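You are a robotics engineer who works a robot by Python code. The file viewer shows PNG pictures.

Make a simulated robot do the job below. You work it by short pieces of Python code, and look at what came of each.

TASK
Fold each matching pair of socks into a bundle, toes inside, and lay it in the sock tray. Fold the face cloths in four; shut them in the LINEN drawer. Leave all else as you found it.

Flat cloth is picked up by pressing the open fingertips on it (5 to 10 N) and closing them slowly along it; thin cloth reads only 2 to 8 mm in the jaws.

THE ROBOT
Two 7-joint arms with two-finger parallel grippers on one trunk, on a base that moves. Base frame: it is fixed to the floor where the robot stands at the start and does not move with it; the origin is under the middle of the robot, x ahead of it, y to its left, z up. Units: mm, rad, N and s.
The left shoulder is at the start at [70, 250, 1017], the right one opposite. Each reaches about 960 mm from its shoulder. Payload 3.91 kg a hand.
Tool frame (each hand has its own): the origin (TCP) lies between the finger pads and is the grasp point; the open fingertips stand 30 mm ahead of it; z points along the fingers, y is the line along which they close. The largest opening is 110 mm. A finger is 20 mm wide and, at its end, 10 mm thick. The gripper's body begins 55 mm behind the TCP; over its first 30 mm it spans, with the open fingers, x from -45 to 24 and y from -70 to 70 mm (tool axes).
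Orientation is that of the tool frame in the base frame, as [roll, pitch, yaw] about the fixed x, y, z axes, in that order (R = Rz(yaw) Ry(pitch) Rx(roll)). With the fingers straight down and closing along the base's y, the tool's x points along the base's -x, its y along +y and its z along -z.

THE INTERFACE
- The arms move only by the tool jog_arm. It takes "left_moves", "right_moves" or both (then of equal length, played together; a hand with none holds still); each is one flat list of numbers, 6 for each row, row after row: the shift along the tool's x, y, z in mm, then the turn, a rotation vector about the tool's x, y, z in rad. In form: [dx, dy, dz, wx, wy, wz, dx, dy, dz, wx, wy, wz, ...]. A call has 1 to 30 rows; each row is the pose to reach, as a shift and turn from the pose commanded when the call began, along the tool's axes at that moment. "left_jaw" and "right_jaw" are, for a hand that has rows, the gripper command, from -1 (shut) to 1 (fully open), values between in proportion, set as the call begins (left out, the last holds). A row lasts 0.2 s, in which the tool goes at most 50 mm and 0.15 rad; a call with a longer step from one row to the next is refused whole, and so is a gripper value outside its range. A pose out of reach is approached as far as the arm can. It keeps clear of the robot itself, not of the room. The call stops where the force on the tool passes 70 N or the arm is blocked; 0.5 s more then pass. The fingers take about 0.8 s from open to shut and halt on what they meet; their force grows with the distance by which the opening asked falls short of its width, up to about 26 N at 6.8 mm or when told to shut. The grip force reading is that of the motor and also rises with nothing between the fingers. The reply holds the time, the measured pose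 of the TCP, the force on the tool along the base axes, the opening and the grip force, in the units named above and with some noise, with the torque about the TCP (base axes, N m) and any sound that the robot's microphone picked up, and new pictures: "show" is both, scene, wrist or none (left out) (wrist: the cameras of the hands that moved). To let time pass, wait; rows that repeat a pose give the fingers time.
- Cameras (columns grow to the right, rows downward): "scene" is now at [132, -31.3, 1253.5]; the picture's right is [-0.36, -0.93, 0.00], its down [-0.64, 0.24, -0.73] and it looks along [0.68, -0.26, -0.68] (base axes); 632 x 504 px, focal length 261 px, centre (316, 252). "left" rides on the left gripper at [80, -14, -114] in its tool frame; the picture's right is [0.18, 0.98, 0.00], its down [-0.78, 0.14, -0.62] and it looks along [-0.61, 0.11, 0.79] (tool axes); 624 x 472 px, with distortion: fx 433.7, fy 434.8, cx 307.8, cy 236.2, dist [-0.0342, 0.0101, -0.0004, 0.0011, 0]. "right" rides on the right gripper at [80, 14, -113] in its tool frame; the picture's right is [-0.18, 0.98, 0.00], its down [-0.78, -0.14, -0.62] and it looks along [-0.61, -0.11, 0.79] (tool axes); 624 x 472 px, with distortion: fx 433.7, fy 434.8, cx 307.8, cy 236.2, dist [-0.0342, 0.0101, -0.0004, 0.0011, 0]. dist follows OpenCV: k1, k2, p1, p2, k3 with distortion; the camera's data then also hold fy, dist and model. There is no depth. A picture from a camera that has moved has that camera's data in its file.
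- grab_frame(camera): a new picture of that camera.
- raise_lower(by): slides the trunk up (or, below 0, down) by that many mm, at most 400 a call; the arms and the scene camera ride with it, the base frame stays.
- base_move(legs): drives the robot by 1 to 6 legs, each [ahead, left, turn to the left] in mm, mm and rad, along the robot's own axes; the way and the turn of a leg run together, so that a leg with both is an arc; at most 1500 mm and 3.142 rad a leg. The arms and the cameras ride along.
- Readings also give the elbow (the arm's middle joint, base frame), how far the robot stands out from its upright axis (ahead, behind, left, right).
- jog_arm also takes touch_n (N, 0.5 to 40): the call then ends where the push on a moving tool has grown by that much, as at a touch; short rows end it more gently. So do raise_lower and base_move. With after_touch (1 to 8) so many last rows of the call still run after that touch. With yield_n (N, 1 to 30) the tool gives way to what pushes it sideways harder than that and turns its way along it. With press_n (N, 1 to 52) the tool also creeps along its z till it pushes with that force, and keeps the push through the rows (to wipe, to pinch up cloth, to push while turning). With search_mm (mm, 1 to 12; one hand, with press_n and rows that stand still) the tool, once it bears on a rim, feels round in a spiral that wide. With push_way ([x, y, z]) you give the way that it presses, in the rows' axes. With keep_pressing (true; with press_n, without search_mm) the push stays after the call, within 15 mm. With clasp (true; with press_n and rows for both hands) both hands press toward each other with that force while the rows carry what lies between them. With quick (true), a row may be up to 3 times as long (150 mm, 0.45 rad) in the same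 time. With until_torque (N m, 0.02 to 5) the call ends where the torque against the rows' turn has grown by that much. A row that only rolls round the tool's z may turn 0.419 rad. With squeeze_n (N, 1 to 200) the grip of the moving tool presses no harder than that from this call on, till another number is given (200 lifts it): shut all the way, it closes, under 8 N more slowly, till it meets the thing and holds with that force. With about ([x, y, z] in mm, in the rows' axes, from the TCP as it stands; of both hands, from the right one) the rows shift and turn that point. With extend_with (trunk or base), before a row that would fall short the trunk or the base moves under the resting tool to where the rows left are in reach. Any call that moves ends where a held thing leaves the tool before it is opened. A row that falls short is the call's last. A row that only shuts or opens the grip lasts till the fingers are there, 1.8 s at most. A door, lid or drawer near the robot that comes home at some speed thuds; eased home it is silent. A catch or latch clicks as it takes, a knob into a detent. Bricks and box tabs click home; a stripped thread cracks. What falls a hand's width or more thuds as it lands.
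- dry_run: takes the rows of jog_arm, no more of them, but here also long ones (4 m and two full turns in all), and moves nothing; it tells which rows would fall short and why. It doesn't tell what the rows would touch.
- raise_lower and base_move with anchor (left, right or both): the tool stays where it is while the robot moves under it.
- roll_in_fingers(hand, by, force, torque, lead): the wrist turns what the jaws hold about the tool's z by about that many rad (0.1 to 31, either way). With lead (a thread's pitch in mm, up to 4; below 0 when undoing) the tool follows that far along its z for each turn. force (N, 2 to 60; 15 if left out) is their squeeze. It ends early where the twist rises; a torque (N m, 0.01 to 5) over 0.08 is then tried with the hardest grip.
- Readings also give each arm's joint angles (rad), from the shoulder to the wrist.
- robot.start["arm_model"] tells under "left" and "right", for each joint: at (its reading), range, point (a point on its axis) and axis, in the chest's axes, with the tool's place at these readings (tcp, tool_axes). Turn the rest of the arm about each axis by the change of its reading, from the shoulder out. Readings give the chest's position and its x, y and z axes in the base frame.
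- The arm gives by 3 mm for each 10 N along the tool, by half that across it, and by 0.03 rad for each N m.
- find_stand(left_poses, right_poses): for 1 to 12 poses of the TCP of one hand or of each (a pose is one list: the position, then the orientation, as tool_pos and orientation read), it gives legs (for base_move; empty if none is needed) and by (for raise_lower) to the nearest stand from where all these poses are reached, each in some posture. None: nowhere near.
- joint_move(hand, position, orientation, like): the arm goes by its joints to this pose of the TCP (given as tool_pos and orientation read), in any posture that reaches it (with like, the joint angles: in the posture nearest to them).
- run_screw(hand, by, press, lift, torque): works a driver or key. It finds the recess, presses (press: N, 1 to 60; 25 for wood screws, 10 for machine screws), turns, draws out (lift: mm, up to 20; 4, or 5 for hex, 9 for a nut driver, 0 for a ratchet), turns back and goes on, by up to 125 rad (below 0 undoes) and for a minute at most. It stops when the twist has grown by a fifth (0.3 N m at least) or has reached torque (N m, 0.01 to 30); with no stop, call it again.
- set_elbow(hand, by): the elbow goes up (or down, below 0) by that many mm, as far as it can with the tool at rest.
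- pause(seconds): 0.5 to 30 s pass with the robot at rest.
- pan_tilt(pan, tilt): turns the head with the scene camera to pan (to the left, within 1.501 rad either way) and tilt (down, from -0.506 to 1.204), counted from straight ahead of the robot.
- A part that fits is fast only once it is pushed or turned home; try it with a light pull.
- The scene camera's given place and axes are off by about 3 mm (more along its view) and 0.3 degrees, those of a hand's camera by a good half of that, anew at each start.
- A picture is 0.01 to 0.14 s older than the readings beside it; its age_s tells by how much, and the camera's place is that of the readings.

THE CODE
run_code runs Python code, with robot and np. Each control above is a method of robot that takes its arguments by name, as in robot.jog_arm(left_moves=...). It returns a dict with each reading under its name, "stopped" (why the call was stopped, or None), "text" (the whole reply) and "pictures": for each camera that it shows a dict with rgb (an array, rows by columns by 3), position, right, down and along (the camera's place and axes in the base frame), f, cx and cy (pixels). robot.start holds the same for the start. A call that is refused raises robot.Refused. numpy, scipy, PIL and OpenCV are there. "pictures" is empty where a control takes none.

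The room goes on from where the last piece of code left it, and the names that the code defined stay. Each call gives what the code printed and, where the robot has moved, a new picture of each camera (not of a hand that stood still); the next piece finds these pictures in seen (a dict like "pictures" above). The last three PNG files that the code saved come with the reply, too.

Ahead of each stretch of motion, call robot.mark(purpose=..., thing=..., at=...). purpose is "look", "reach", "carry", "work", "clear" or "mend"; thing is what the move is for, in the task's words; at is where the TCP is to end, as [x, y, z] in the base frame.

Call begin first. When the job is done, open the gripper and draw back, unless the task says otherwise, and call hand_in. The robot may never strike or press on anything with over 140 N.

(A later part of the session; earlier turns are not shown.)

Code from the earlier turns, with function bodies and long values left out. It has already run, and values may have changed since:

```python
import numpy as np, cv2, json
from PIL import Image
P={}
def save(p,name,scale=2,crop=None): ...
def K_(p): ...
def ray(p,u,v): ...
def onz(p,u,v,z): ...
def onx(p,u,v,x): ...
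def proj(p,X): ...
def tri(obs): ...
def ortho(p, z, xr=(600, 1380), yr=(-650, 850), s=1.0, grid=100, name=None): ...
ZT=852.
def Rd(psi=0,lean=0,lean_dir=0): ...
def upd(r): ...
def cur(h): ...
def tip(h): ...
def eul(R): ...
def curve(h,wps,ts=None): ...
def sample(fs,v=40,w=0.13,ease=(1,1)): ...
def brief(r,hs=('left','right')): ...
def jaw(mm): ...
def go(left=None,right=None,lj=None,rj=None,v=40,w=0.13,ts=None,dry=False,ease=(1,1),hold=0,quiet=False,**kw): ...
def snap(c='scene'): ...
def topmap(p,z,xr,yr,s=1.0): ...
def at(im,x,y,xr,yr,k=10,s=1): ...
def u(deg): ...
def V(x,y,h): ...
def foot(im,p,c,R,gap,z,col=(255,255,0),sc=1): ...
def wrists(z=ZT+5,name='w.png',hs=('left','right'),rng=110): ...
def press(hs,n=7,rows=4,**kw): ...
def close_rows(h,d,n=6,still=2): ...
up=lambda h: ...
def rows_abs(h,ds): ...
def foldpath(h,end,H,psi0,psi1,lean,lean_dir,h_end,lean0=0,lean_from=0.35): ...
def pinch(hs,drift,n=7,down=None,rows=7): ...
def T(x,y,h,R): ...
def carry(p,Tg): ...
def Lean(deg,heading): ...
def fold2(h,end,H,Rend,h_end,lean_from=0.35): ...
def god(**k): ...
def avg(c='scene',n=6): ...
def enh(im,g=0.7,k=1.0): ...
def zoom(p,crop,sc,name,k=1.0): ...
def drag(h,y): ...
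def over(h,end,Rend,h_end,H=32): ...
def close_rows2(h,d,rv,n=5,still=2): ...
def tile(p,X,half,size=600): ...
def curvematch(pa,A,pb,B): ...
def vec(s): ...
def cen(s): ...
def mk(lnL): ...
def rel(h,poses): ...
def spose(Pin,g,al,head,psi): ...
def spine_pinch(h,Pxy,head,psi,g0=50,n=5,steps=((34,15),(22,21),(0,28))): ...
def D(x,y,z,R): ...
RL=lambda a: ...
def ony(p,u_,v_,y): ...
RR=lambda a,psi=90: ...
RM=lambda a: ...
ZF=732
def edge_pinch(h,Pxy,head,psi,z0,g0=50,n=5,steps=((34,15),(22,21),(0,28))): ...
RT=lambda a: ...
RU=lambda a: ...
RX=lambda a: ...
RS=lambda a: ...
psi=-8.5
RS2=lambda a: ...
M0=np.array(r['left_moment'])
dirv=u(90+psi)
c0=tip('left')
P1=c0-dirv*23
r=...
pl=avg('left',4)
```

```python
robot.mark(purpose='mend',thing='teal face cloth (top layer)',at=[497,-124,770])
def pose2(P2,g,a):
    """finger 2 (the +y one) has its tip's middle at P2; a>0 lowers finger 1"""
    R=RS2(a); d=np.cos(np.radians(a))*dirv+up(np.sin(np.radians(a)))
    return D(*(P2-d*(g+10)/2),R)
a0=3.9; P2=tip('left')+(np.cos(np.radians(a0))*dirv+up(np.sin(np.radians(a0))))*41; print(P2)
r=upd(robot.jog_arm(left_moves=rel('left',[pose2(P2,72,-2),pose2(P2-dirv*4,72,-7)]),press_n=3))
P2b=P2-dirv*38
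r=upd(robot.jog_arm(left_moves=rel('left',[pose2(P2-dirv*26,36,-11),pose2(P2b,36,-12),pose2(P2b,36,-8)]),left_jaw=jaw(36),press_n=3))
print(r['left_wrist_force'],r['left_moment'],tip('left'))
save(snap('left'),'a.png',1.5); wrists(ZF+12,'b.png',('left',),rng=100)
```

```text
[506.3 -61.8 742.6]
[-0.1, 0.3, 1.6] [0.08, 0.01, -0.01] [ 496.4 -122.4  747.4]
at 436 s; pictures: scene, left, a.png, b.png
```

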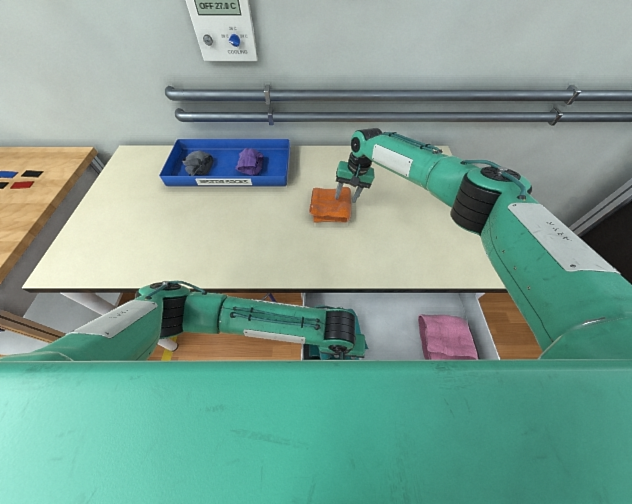

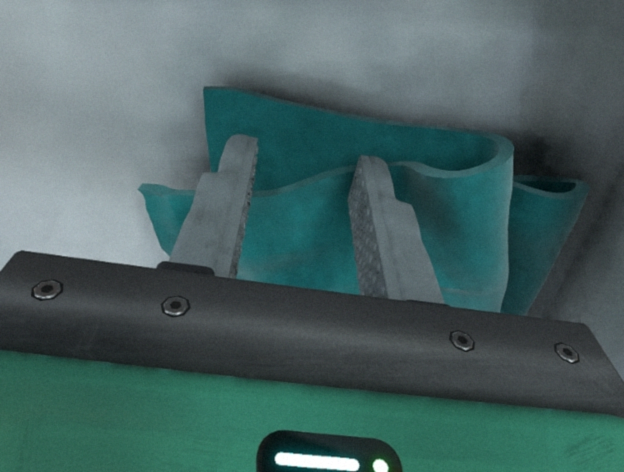

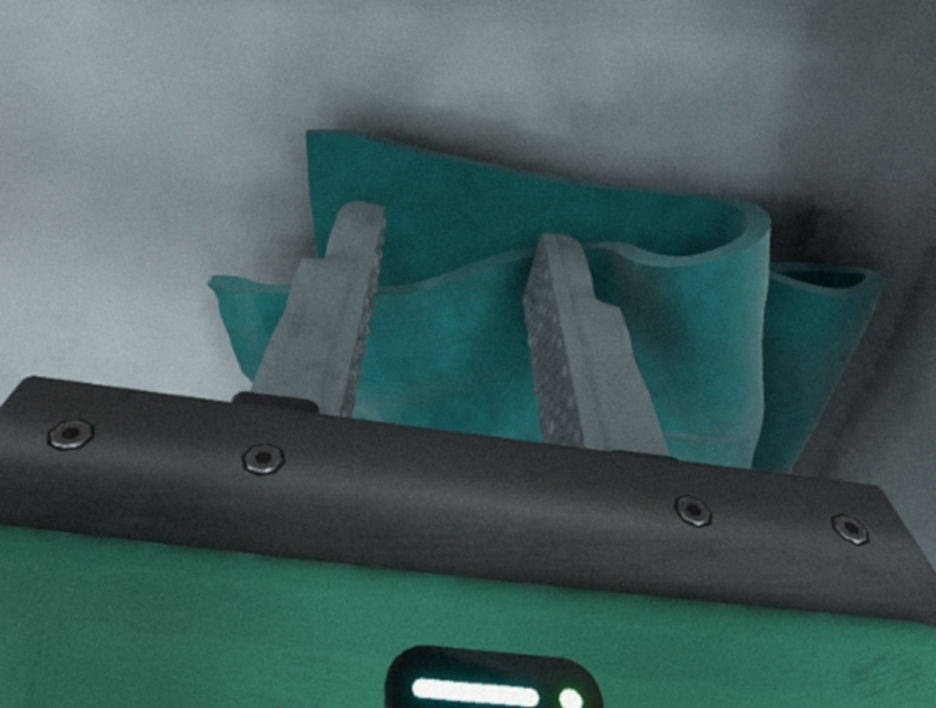

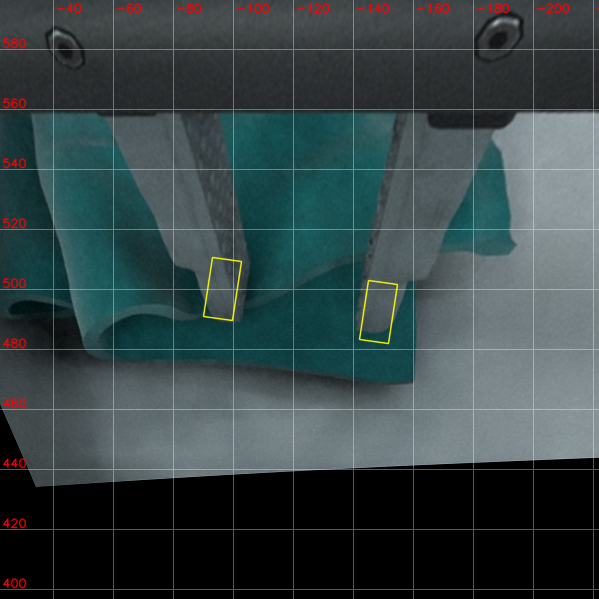

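```python
P2c=tip('left')+(np.cos(np.radians(-8))*dirv+up(np.sin(np.radians(-8))))*23; print(P2c)
r=upd(robot.jog_arm(left_moves=rel('left',[pose2(P2c,36,-1),pose2(P2c,36,6),pose2(P2c,36,10.5)]+[pose2(P2c,36,10.5)]*3),press_n=7))
F=np.array(r['left_wrist_force']); M=np.array(r['left_moment']); print(F,M,tip('left'),'load offset along y from tip middle',(M[0]-0.03*F[1])/F[2]*1000-30*np.sin(np.radians(10.5)))
save(snap('left'),'a.png',1.5)
```

```text
[499.8 -99.8 744.2]
[0.2 0.2 6.9] [-0. -0.  0.] [ 496.5 -123.   740.6] load offset along y from tip middle -12.13373243143109
at 438 s; pictures: scene, left, a.png
```

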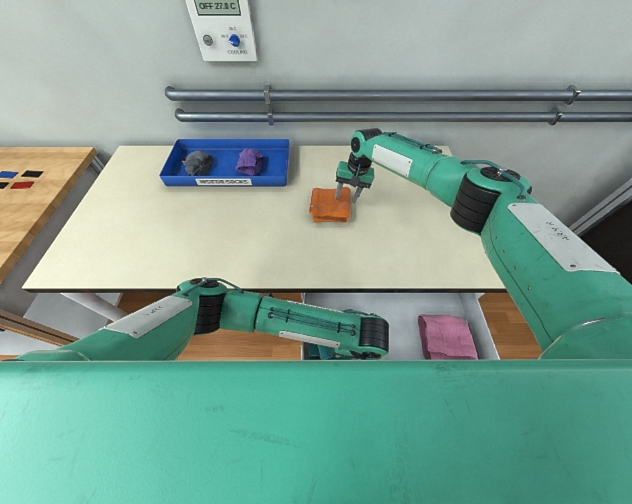

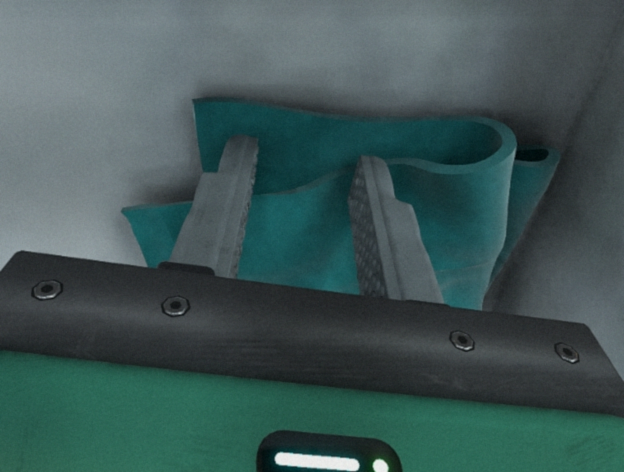

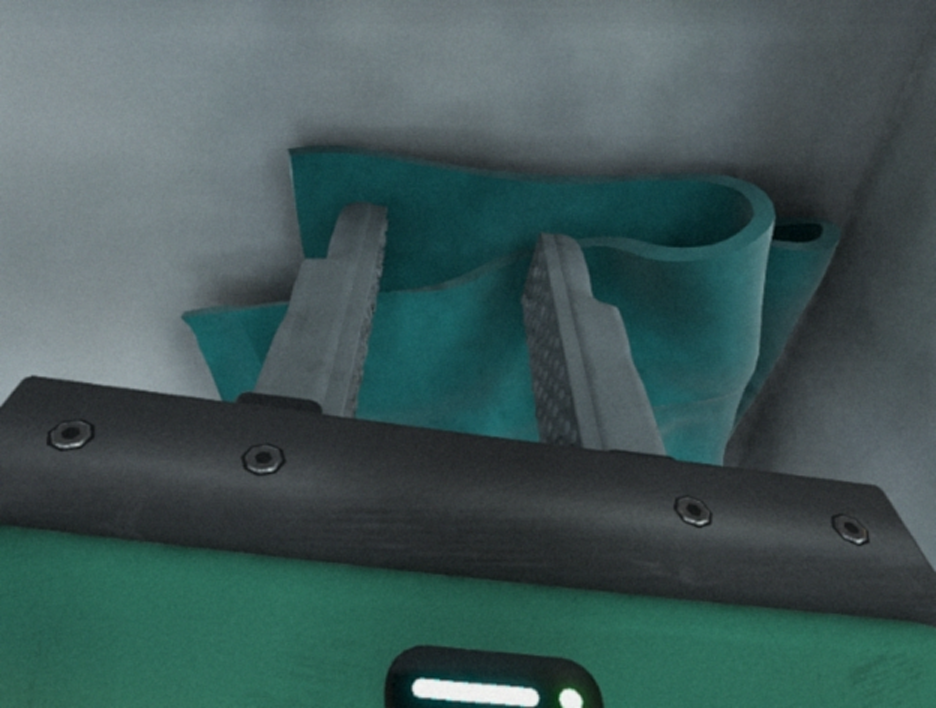

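```python
def dvec(a): return np.cos(np.radians(a))*dirv+up(np.sin(np.radians(a)))
P1=tip('left')-dvec(10.5)*23
def stroke(gs,dh=8.3,n=7):
    for g in gs:
        a=np.degrees(np.arcsin(dh/(g+10))); c=P1+dvec(a)*(g+10)/2; c[2]=tip('left')[2]
        r=upd(robot.jog_arm(left_moves=rel('left',[D(*c,RS2(a))]),left_jaw=jaw(g),press_n=n))
        print(g,'gap',r['left_finger_gap'],'F',r['left_wrist_force'],'M',r['left_moment'],tip('left'),r['stopped'])
stroke((45,54))
save(avg('left',3),'a.png',1.5); wrists(ZF+12,'b.png',('left',),rng=100)
```

```text
45 gap 44.5 F [0.1, -0.7, 6.3] M [-0.07, 0.0, -0.01] [ 497.6 -119.4  740.4] None
54 gap 53.1 F [-0.1, -1.5, 5.9] M [-0.06, -0.02, -0.01] [ 497.8 -113.5  740.3] None
at 439 s; pictures: scene, left, a.png, b.png
```

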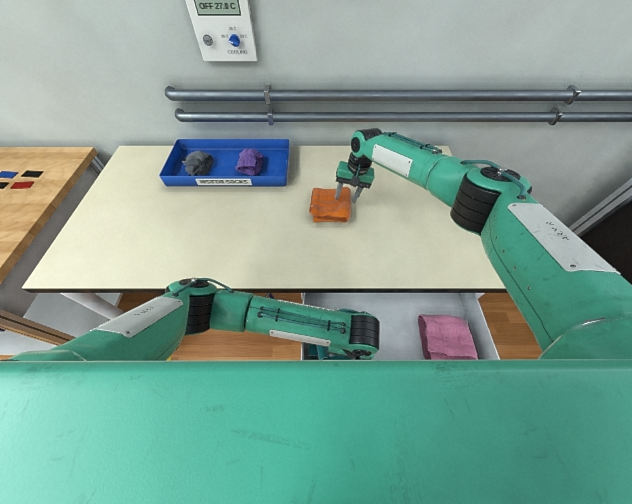

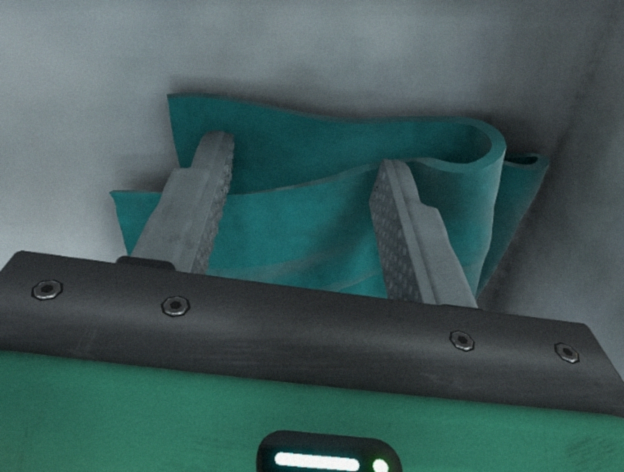

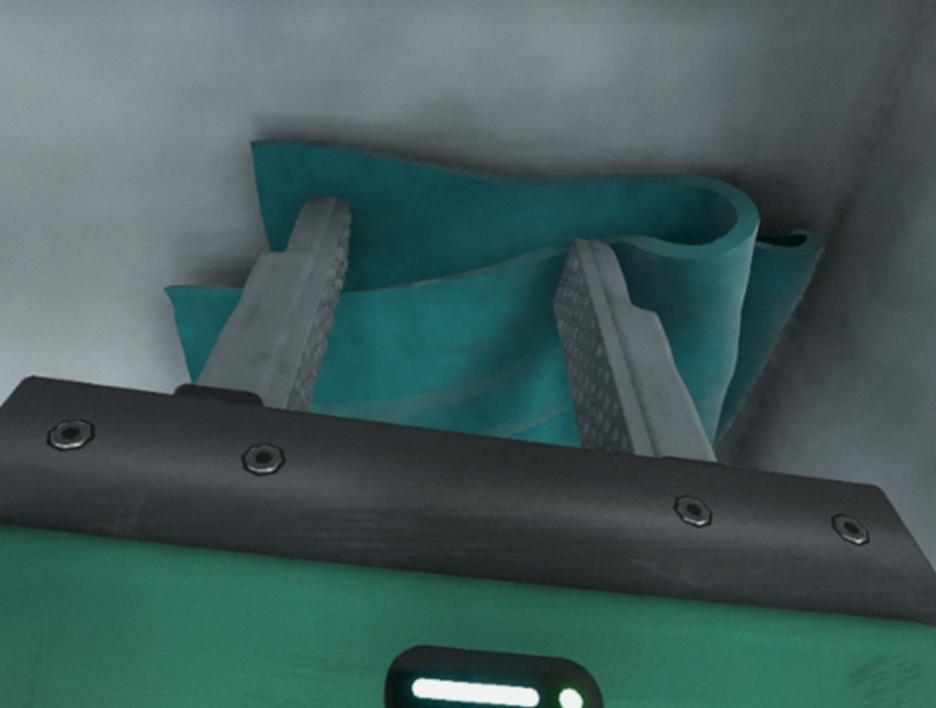

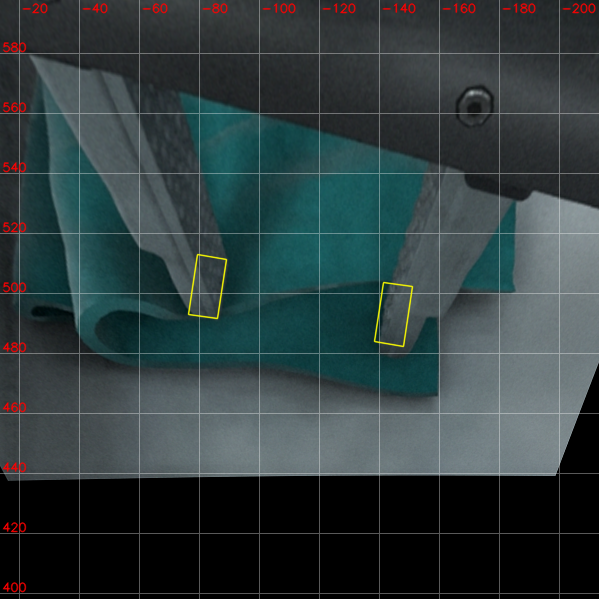

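```python
stroke((63,72,80))
save(avg('left',3),'a.png',1.5); wrists(ZF+12,'b.png',('left',),rng=100)
```

```text
63 gap 62.7 F [-0.1, -1.6, 6.5] M [-0.12, 0.04, -0.02] [ 498.5 -109.9  740.5] None
72 gap 71.4 F [0.0, -0.9, 6.2] M [-0.08, 0.0, -0.02] [ 499.2 -104.9  740.3] None
80 gap 79.7 F [0.2, -1.4, 6.9] M [-0.11, 0.02, 0.0] [ 499.7 -100.5  740.2] None
at 442 s; pictures: scene, left, a.png, b.png
```

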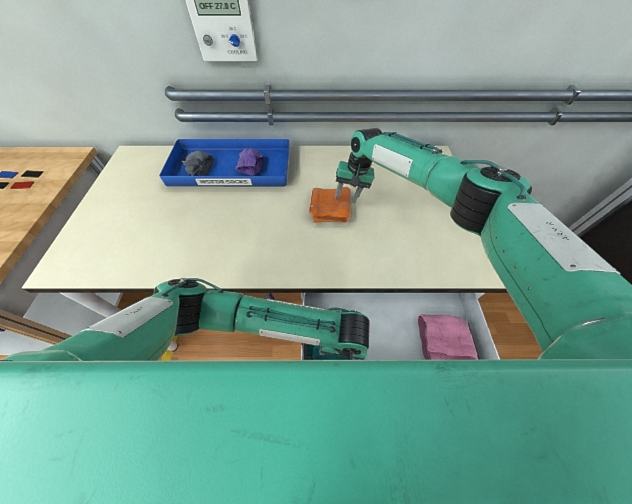

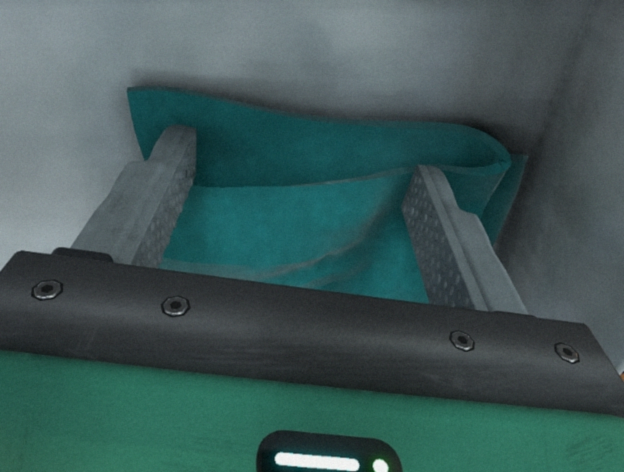

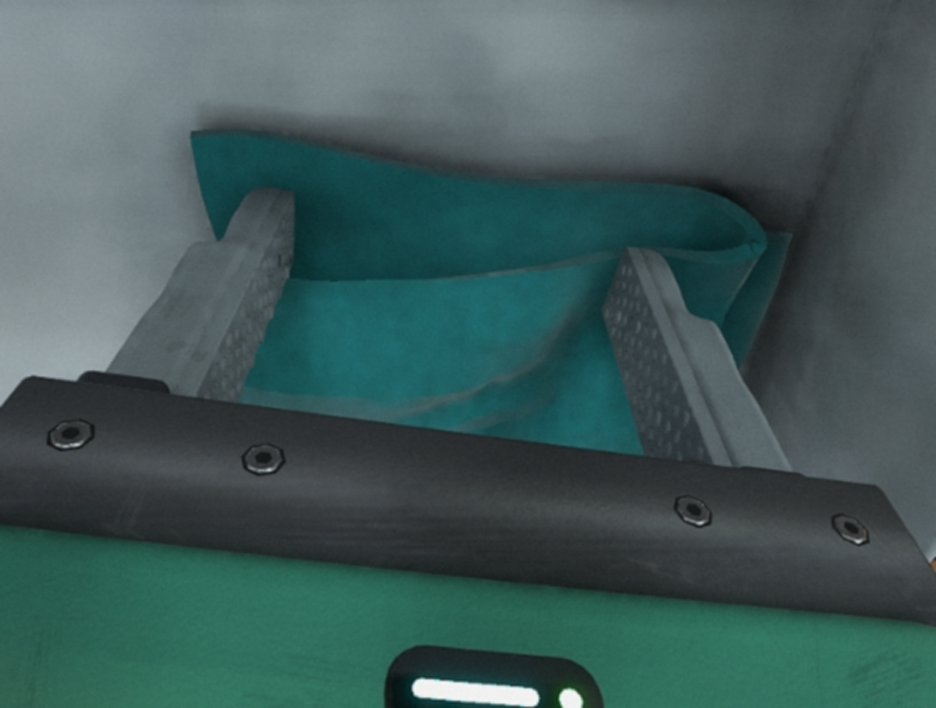

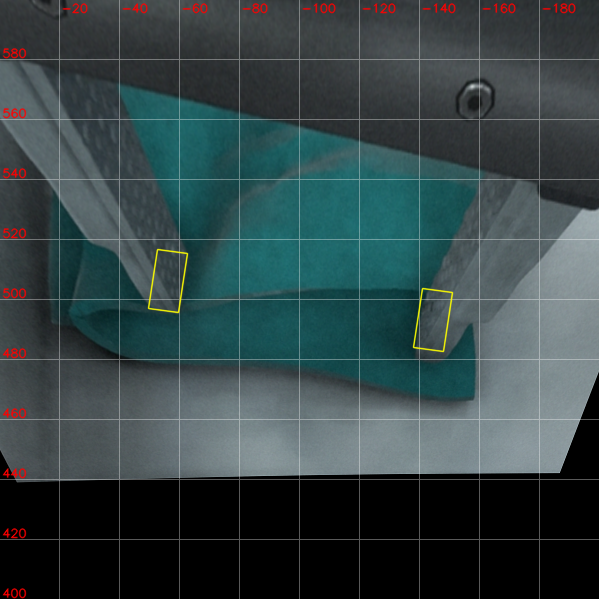

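```python
robot.mark(purpose='clear',thing='teal face cloth',at=[525,70,1015])
t=tip('left'); R=cur('left')[1]
god(left=[D(t[0],t[1],t[2]+14,R),D(t[0],t[1]+2,t[2]+50,Lean(3,90)@Rd(-11)),D(505,-70,865,Rd(-35)),D(518,0,945,Lean(8,-90)@Rd(-70)),(np.array([525,70,1015.]),Lean(16,-90)@Rd(-90))],v=35)
p=avg('scene',16); P['s61']=p; pl=avg('left',8); P['l61']=pl
a=ortho(p,ZF+14,(440,660),(-240,10),3.2,grid=20); b=ortho(pl,ZF+14,(440,660),(-240,10),3.2,grid=20)
Image.fromarray(np.hstack([a,b])).save('a.png'); zoom(pl,(225,40,420,200),6,'b.png')
```

```text
15 rows; dry: every row is in reach
t 445.8 stopped None
  left [525.0, 69.3, 1012.6] [3.14, 0.274, 1.576] F [0.1, -0.3, -0.1] gap 80.3 gf 0.0 elb [539.0, 489.0, 1220.0]
  > left joints allow a turn about the tool's z of: [3.665, -3.316]
at 446 s; pictures: scene, left, a.png, b.png
```

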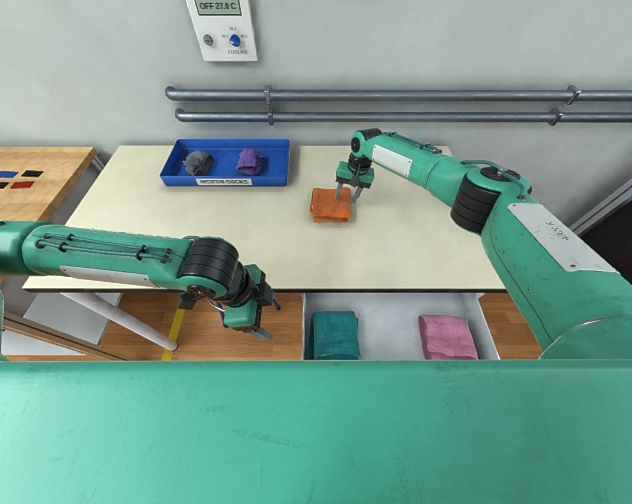

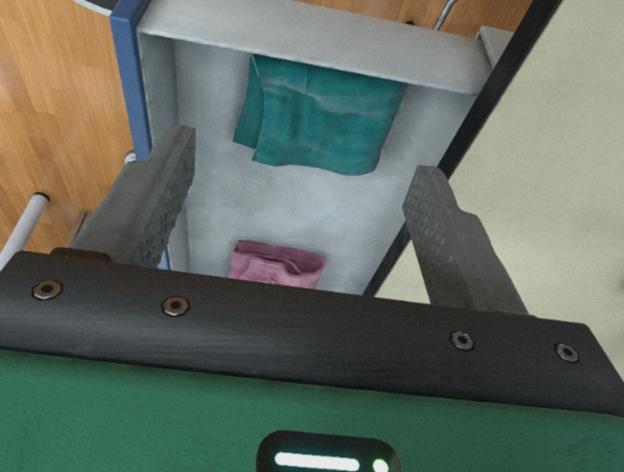

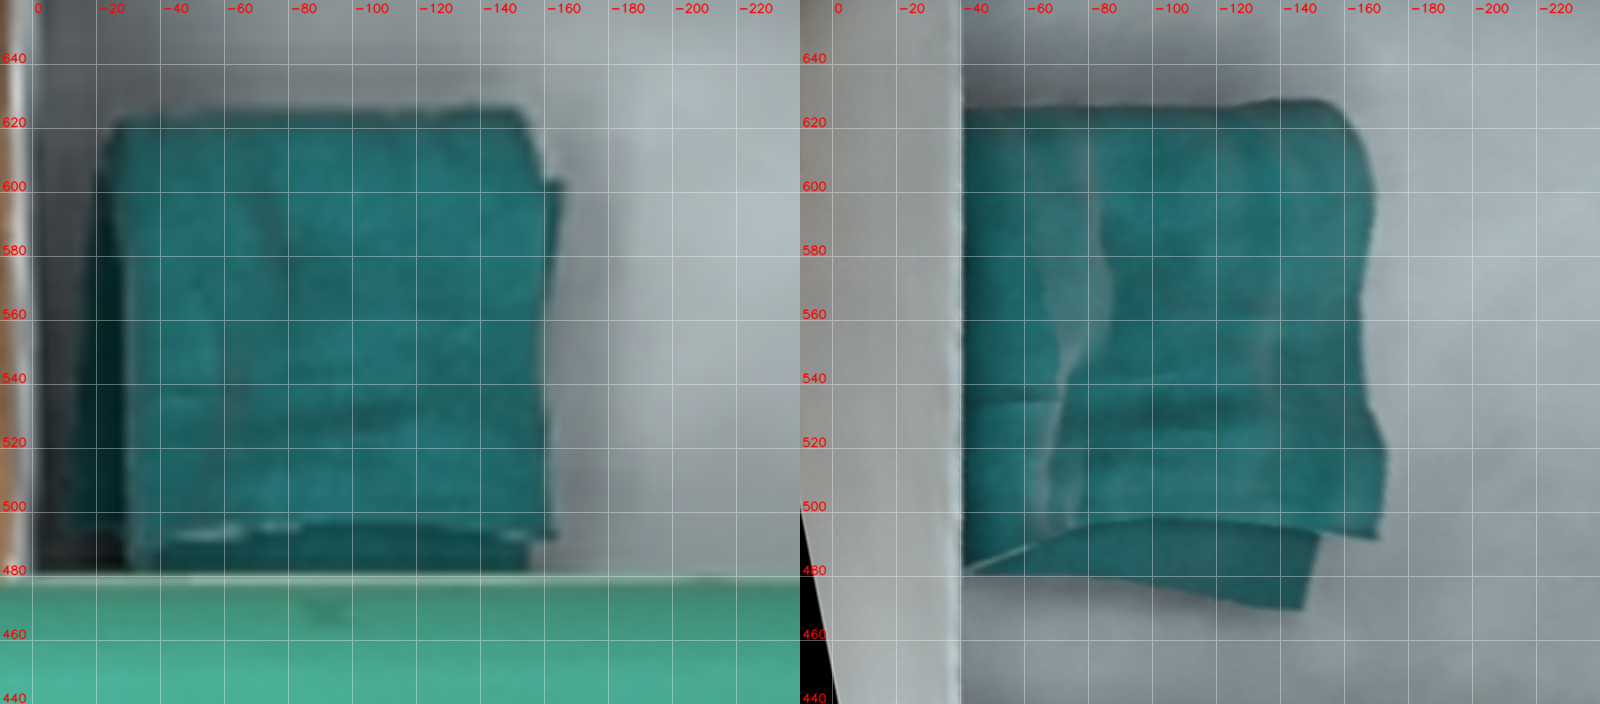

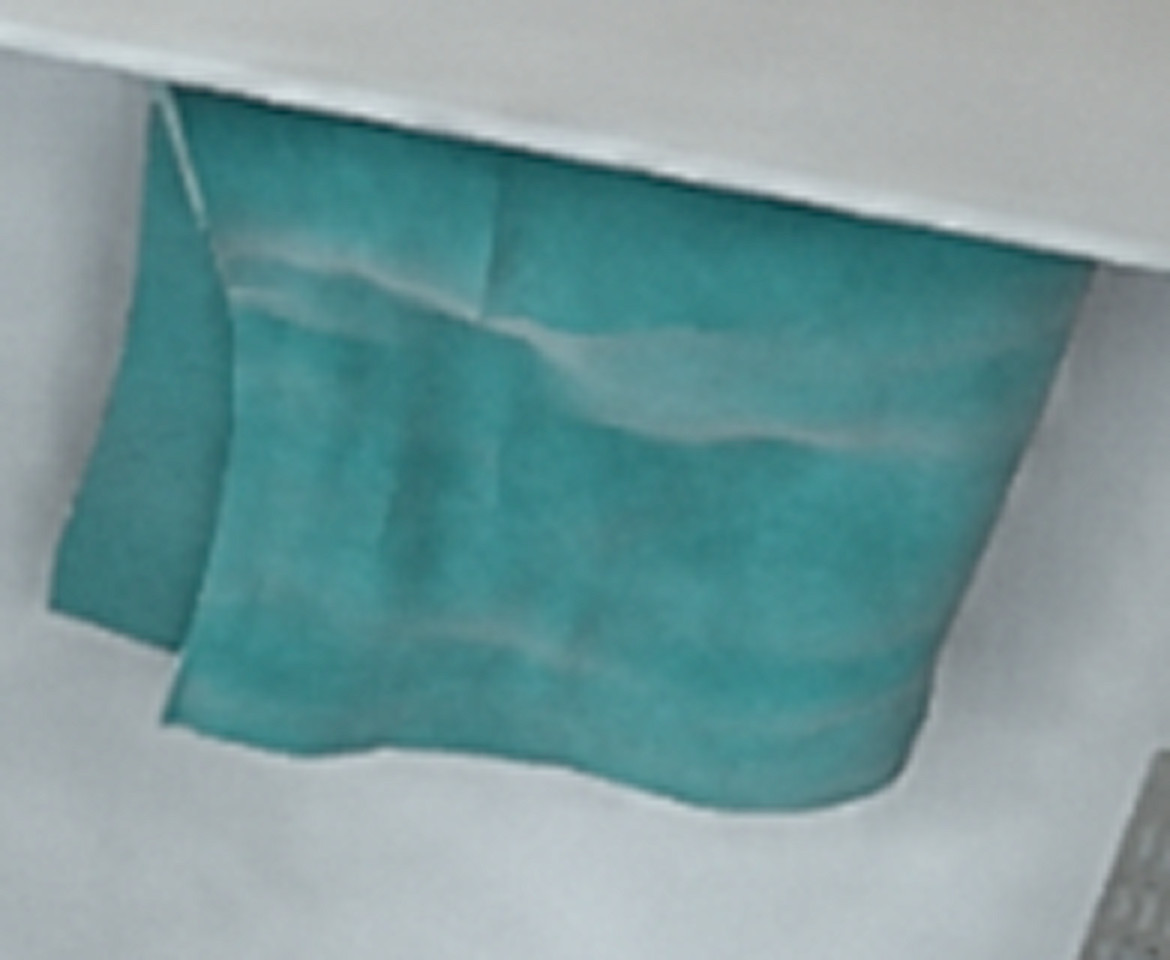

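```python
robot.mark(purpose='reach',thing='orange face cloth',at=[972,-131,886])
Po=(975,-113)
r=edge_pinch('right',Po,-95,-5,ZT)
save(P['pinch0'],'a.png',1.5); save(avg('right',3),'b.png',1.5)
```

```text
t 449.0 stopped None
  right [972.3, -142.8, 889.4] [2.944, 0.003, 3.056] F [0.0, -1.4, 2.4] gap 49.9 gf 0.1 elb [643.0, -328.9, 1188.1]
  > left_mean force: [0.02, -0.29, -0.04]
  > right_mean force: [-0.11, -0.59, 1.24]
  > right joints allow a turn about the tool's z of: [2.443, -3.491]
inner tip [ 975.  -112.5  864.7] moment [0.12, -0.06, -0.03]
34 15 gap 34.2 F [-0.2, -1.9, 2.4] M [0.13, -0.03, -0.02] tip [ 973.9 -129.2  859.8] gf 0.2 None
22 21 gap 21.8 F [0.0, -2.0, 3.1] M [0.1, -0.05, -0.03] tip [ 974.1 -122.9  860. ] gf 1.5 None
0 28 gap 10.9 F [0.0, -1.5, 3.3] M [0.05, -0.06, -0.04] tip [ 974.6 -117.   860.5] gf 23.0 None
at 452 s; pictures: scene, right, a.png, b.png
```

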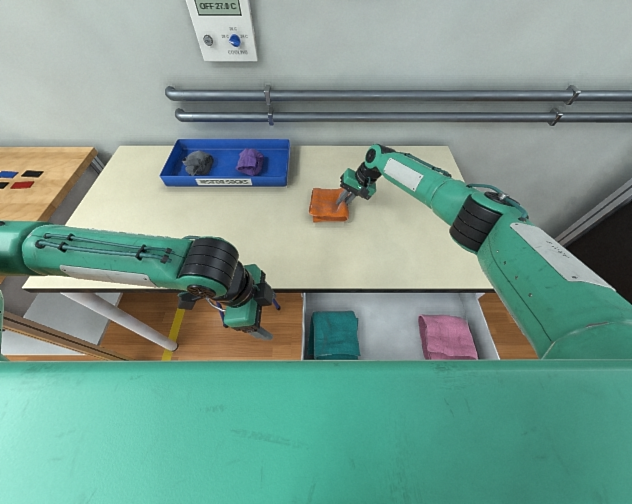

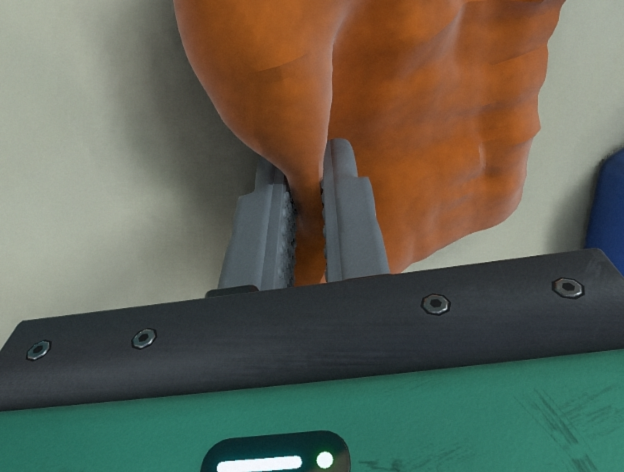

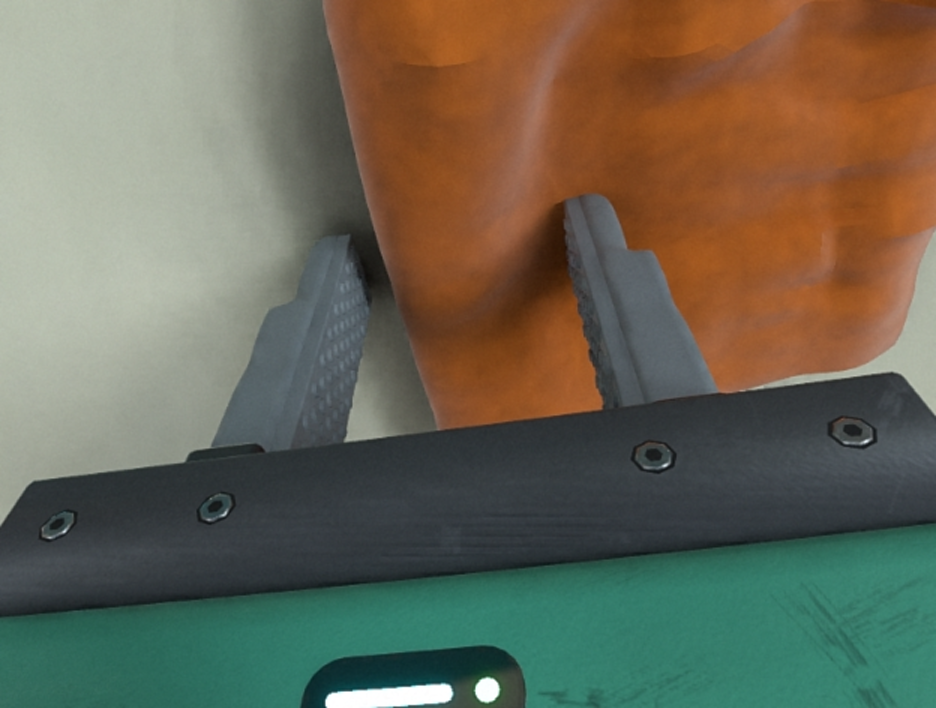

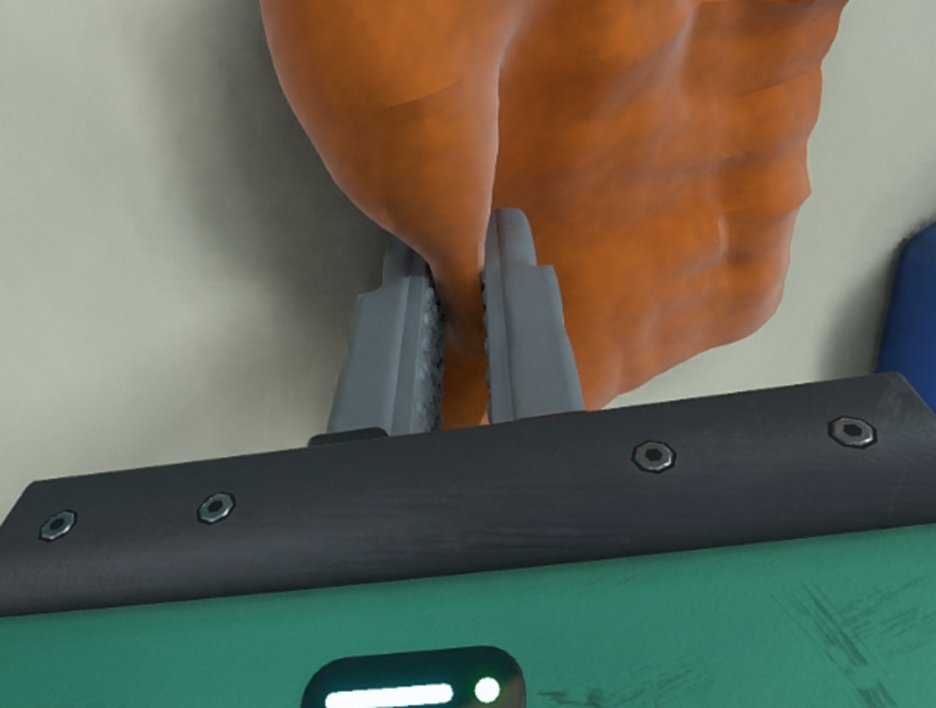

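```python
robot.mark(purpose='carry',thing='orange face cloth into the LINEN drawer',at=[559,-256,787])
RO=lambda a,psi: Lean(a,90+psi)@Rd(psi)
wp=[D(972,-107,897,RO(26,-5)),D(952,-90,958,RO(21,-2)),D(880,-105,1003,RO(18,18)),D(760,-175,1010,RO(19,52)),D(640,-232,1000,RO(24,80)),D(545,-253,962,RO(36,90)),D(468,-256,885,RO(48,90))]
lay=[D(466,-256,850,RR(48)),D(526,-256,832,RR(38)),D(543,-256,812,RR(19)),D(553,-256,786,RR(7)),D(559,-256,757,RR(0))]
go(right=wp+lay,dry=True)
god(right=wp,v=30)
p=avg('scene',4); P['s62']=p; zoom(p,(320,255,480,365),6,'a.png'); pr=avg('right',4); P['r62']=pr; save(pr,'b.png',1.5); pl=avg('left',4); P['l62']=pl; zoom(pl,(180,150,400,295),5,'c.png')
```

```text
30 rows; dry: every row is in reach
25 rows; dry: every row is in reach
t 458.3 stopped None
  right [489.5, -253.4, 903.4] [2.305, 0.002, -1.574] F [0.3, -0.2, -0.4] gap 9.6 gf 20.7 elb [501.0, -574.9, 1168.2]
  > right joints allow a turn about the tool's z of: [3.491, -2.443]
at 460 s; pictures: scene, right, a.png, b.png, c.png
```

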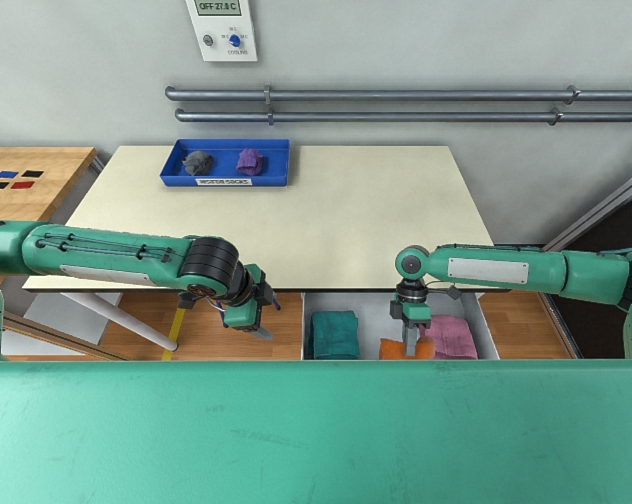

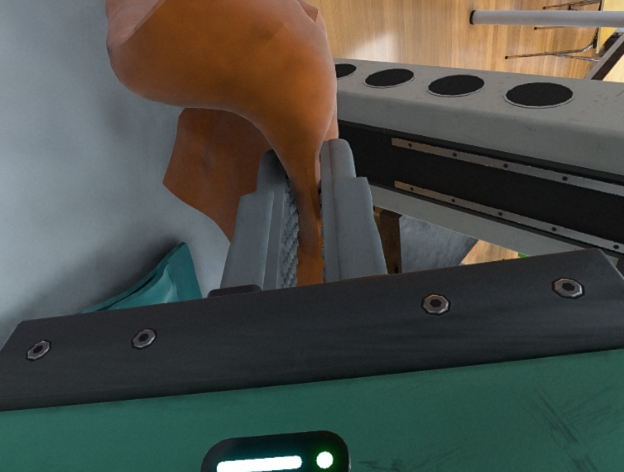

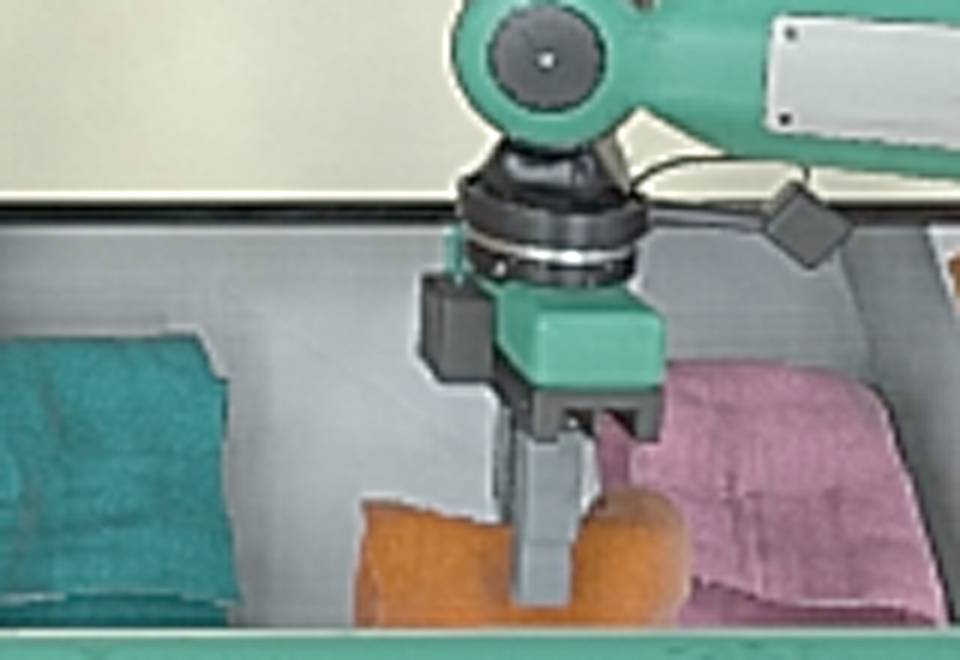

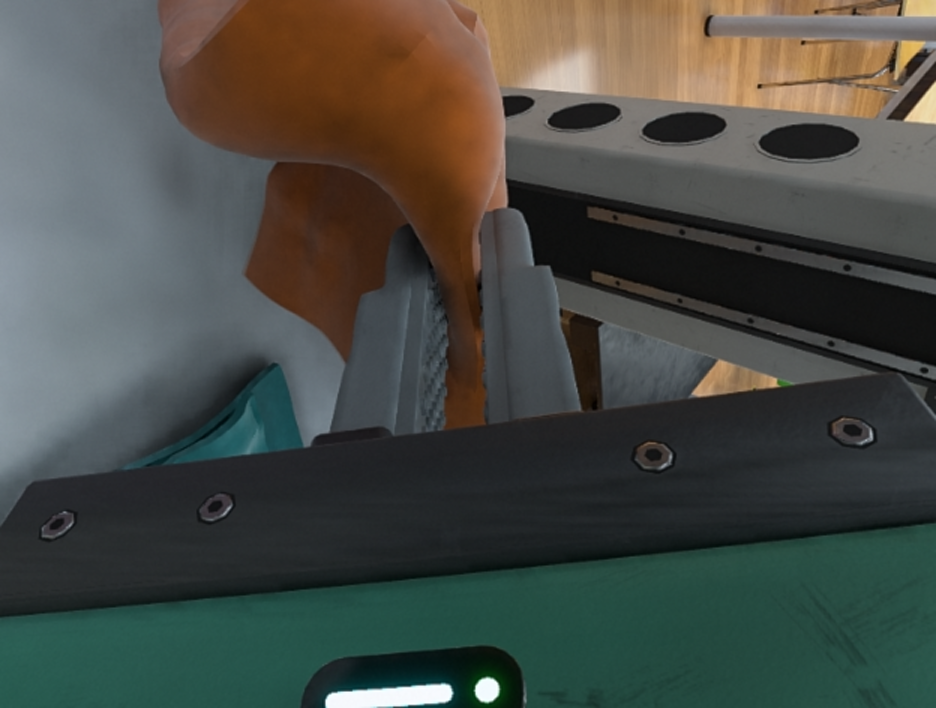

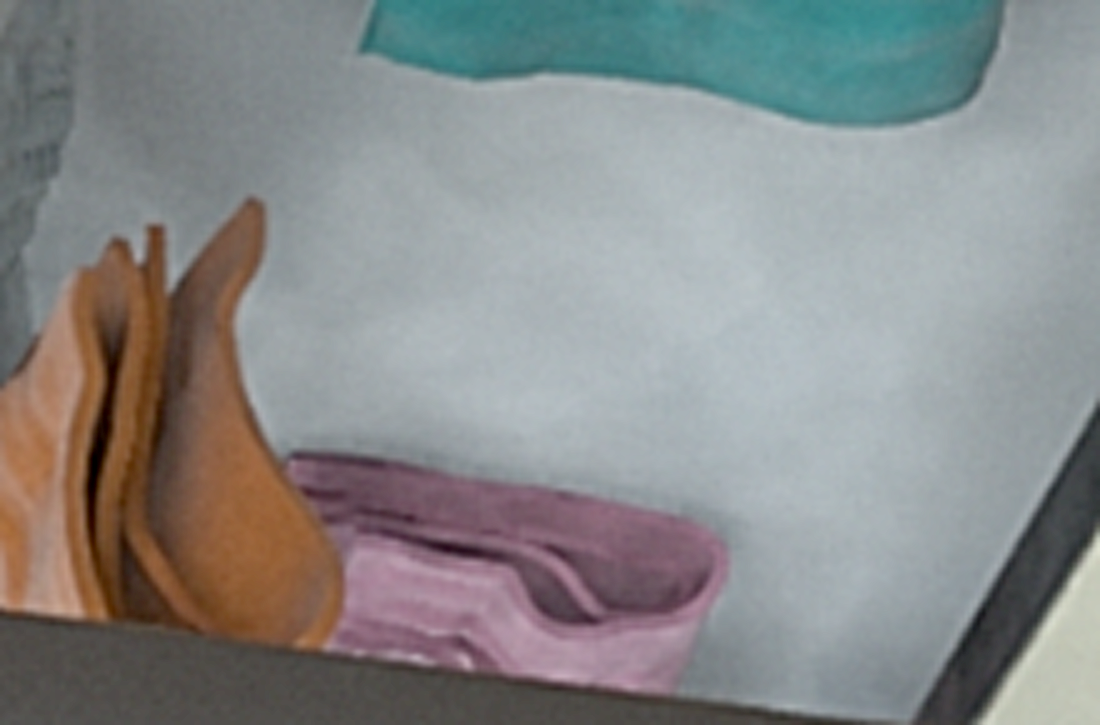

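```python
pr=P['r62']; pl=P['l62']; t=tip('right'); print(t)
X,e=tri([(pr,163,183),(pl,231,190)]); print(X,e,X-t)
for nm,(uu,vv) in dict(e2=(180,115),farR=(107,40),farR2=(108,0)).items():
    print(nm,[(onz(pr,uu,vv,z)-t).round() for z in (760,780,800,830)])
for uu,vv in ((211,195),(203,198),(196,204)): print([(ony(pl,uu,vv,y)-t).round() for y in (-190,-205)])
zoom(avg('right',8),(70,220,240,325),7,'a.png')
```

```text
[ 467.2 -253.3  883.3]
[ 471.6 -214.   756.4] [0.4, 0.4] [   4.4   39.3 -126.9]
e2 [array([ -21.,    6., -123.]), array([ -11.,   -1., -103.]), array([ -1.,  -9., -83.]), array([ 15., -20., -53.])]
farR [array([   2.,  -43., -123.]), array([  10.,  -47., -103.]), array([ 18., -50., -83.]), array([ 31., -54., -53.])]
farR2 [array([  -7.,  -59., -123.]), array([   2.,  -61., -103.]), array([ 11., -63., -83.]), array([ 25., -65., -53.])]
[array([-13.,  63., -95.]), array([ -15.,   48., -107.])]
[array([-20.,  63., -89.]), array([ -23.,   48., -101.])]
[array([-26.,  63., -79.]), array([-29.,  48., -91.])]
at 464 s; pictures: a.png
```

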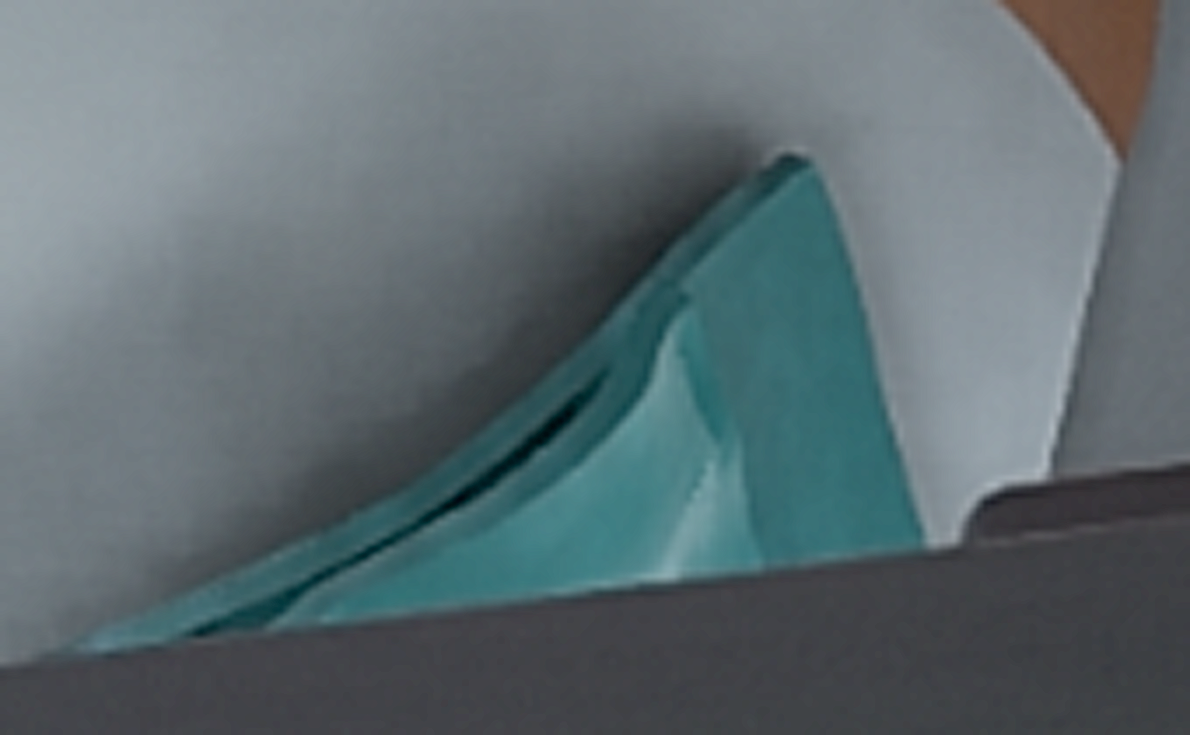

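```python
god(right=[D(463,-255,857,RR(48)),D(478,-256,848,RR(48)),D(502,-256,843,RR(46)),D(526,-256,835,RR(38))],v=14)
pr=avg('right',4); P['r63']=pr; save(pr,'b.png',1.5); pl=avg('left',4); P['l63']=pl; zoom(pl,(180,150,400,295),5,'c.png'); p=avg('scene',4); zoom(p,(320,255,480,365),6,'a.png')
```

```text
9 rows; dry: every row is in reach
t 467.9 stopped None
  right [545.0, -256.7, 858.7] [2.476, 0.0, -1.571] F [-0.1, -0.3, -0.3] gap 9.6 gf 20.1 elb [511.9, -561.1, 1160.9]
  > right joints allow a turn about the tool's z of: [3.491, -2.443]
at 468 s; pictures: scene, right, b.png, c.png, a.png
```

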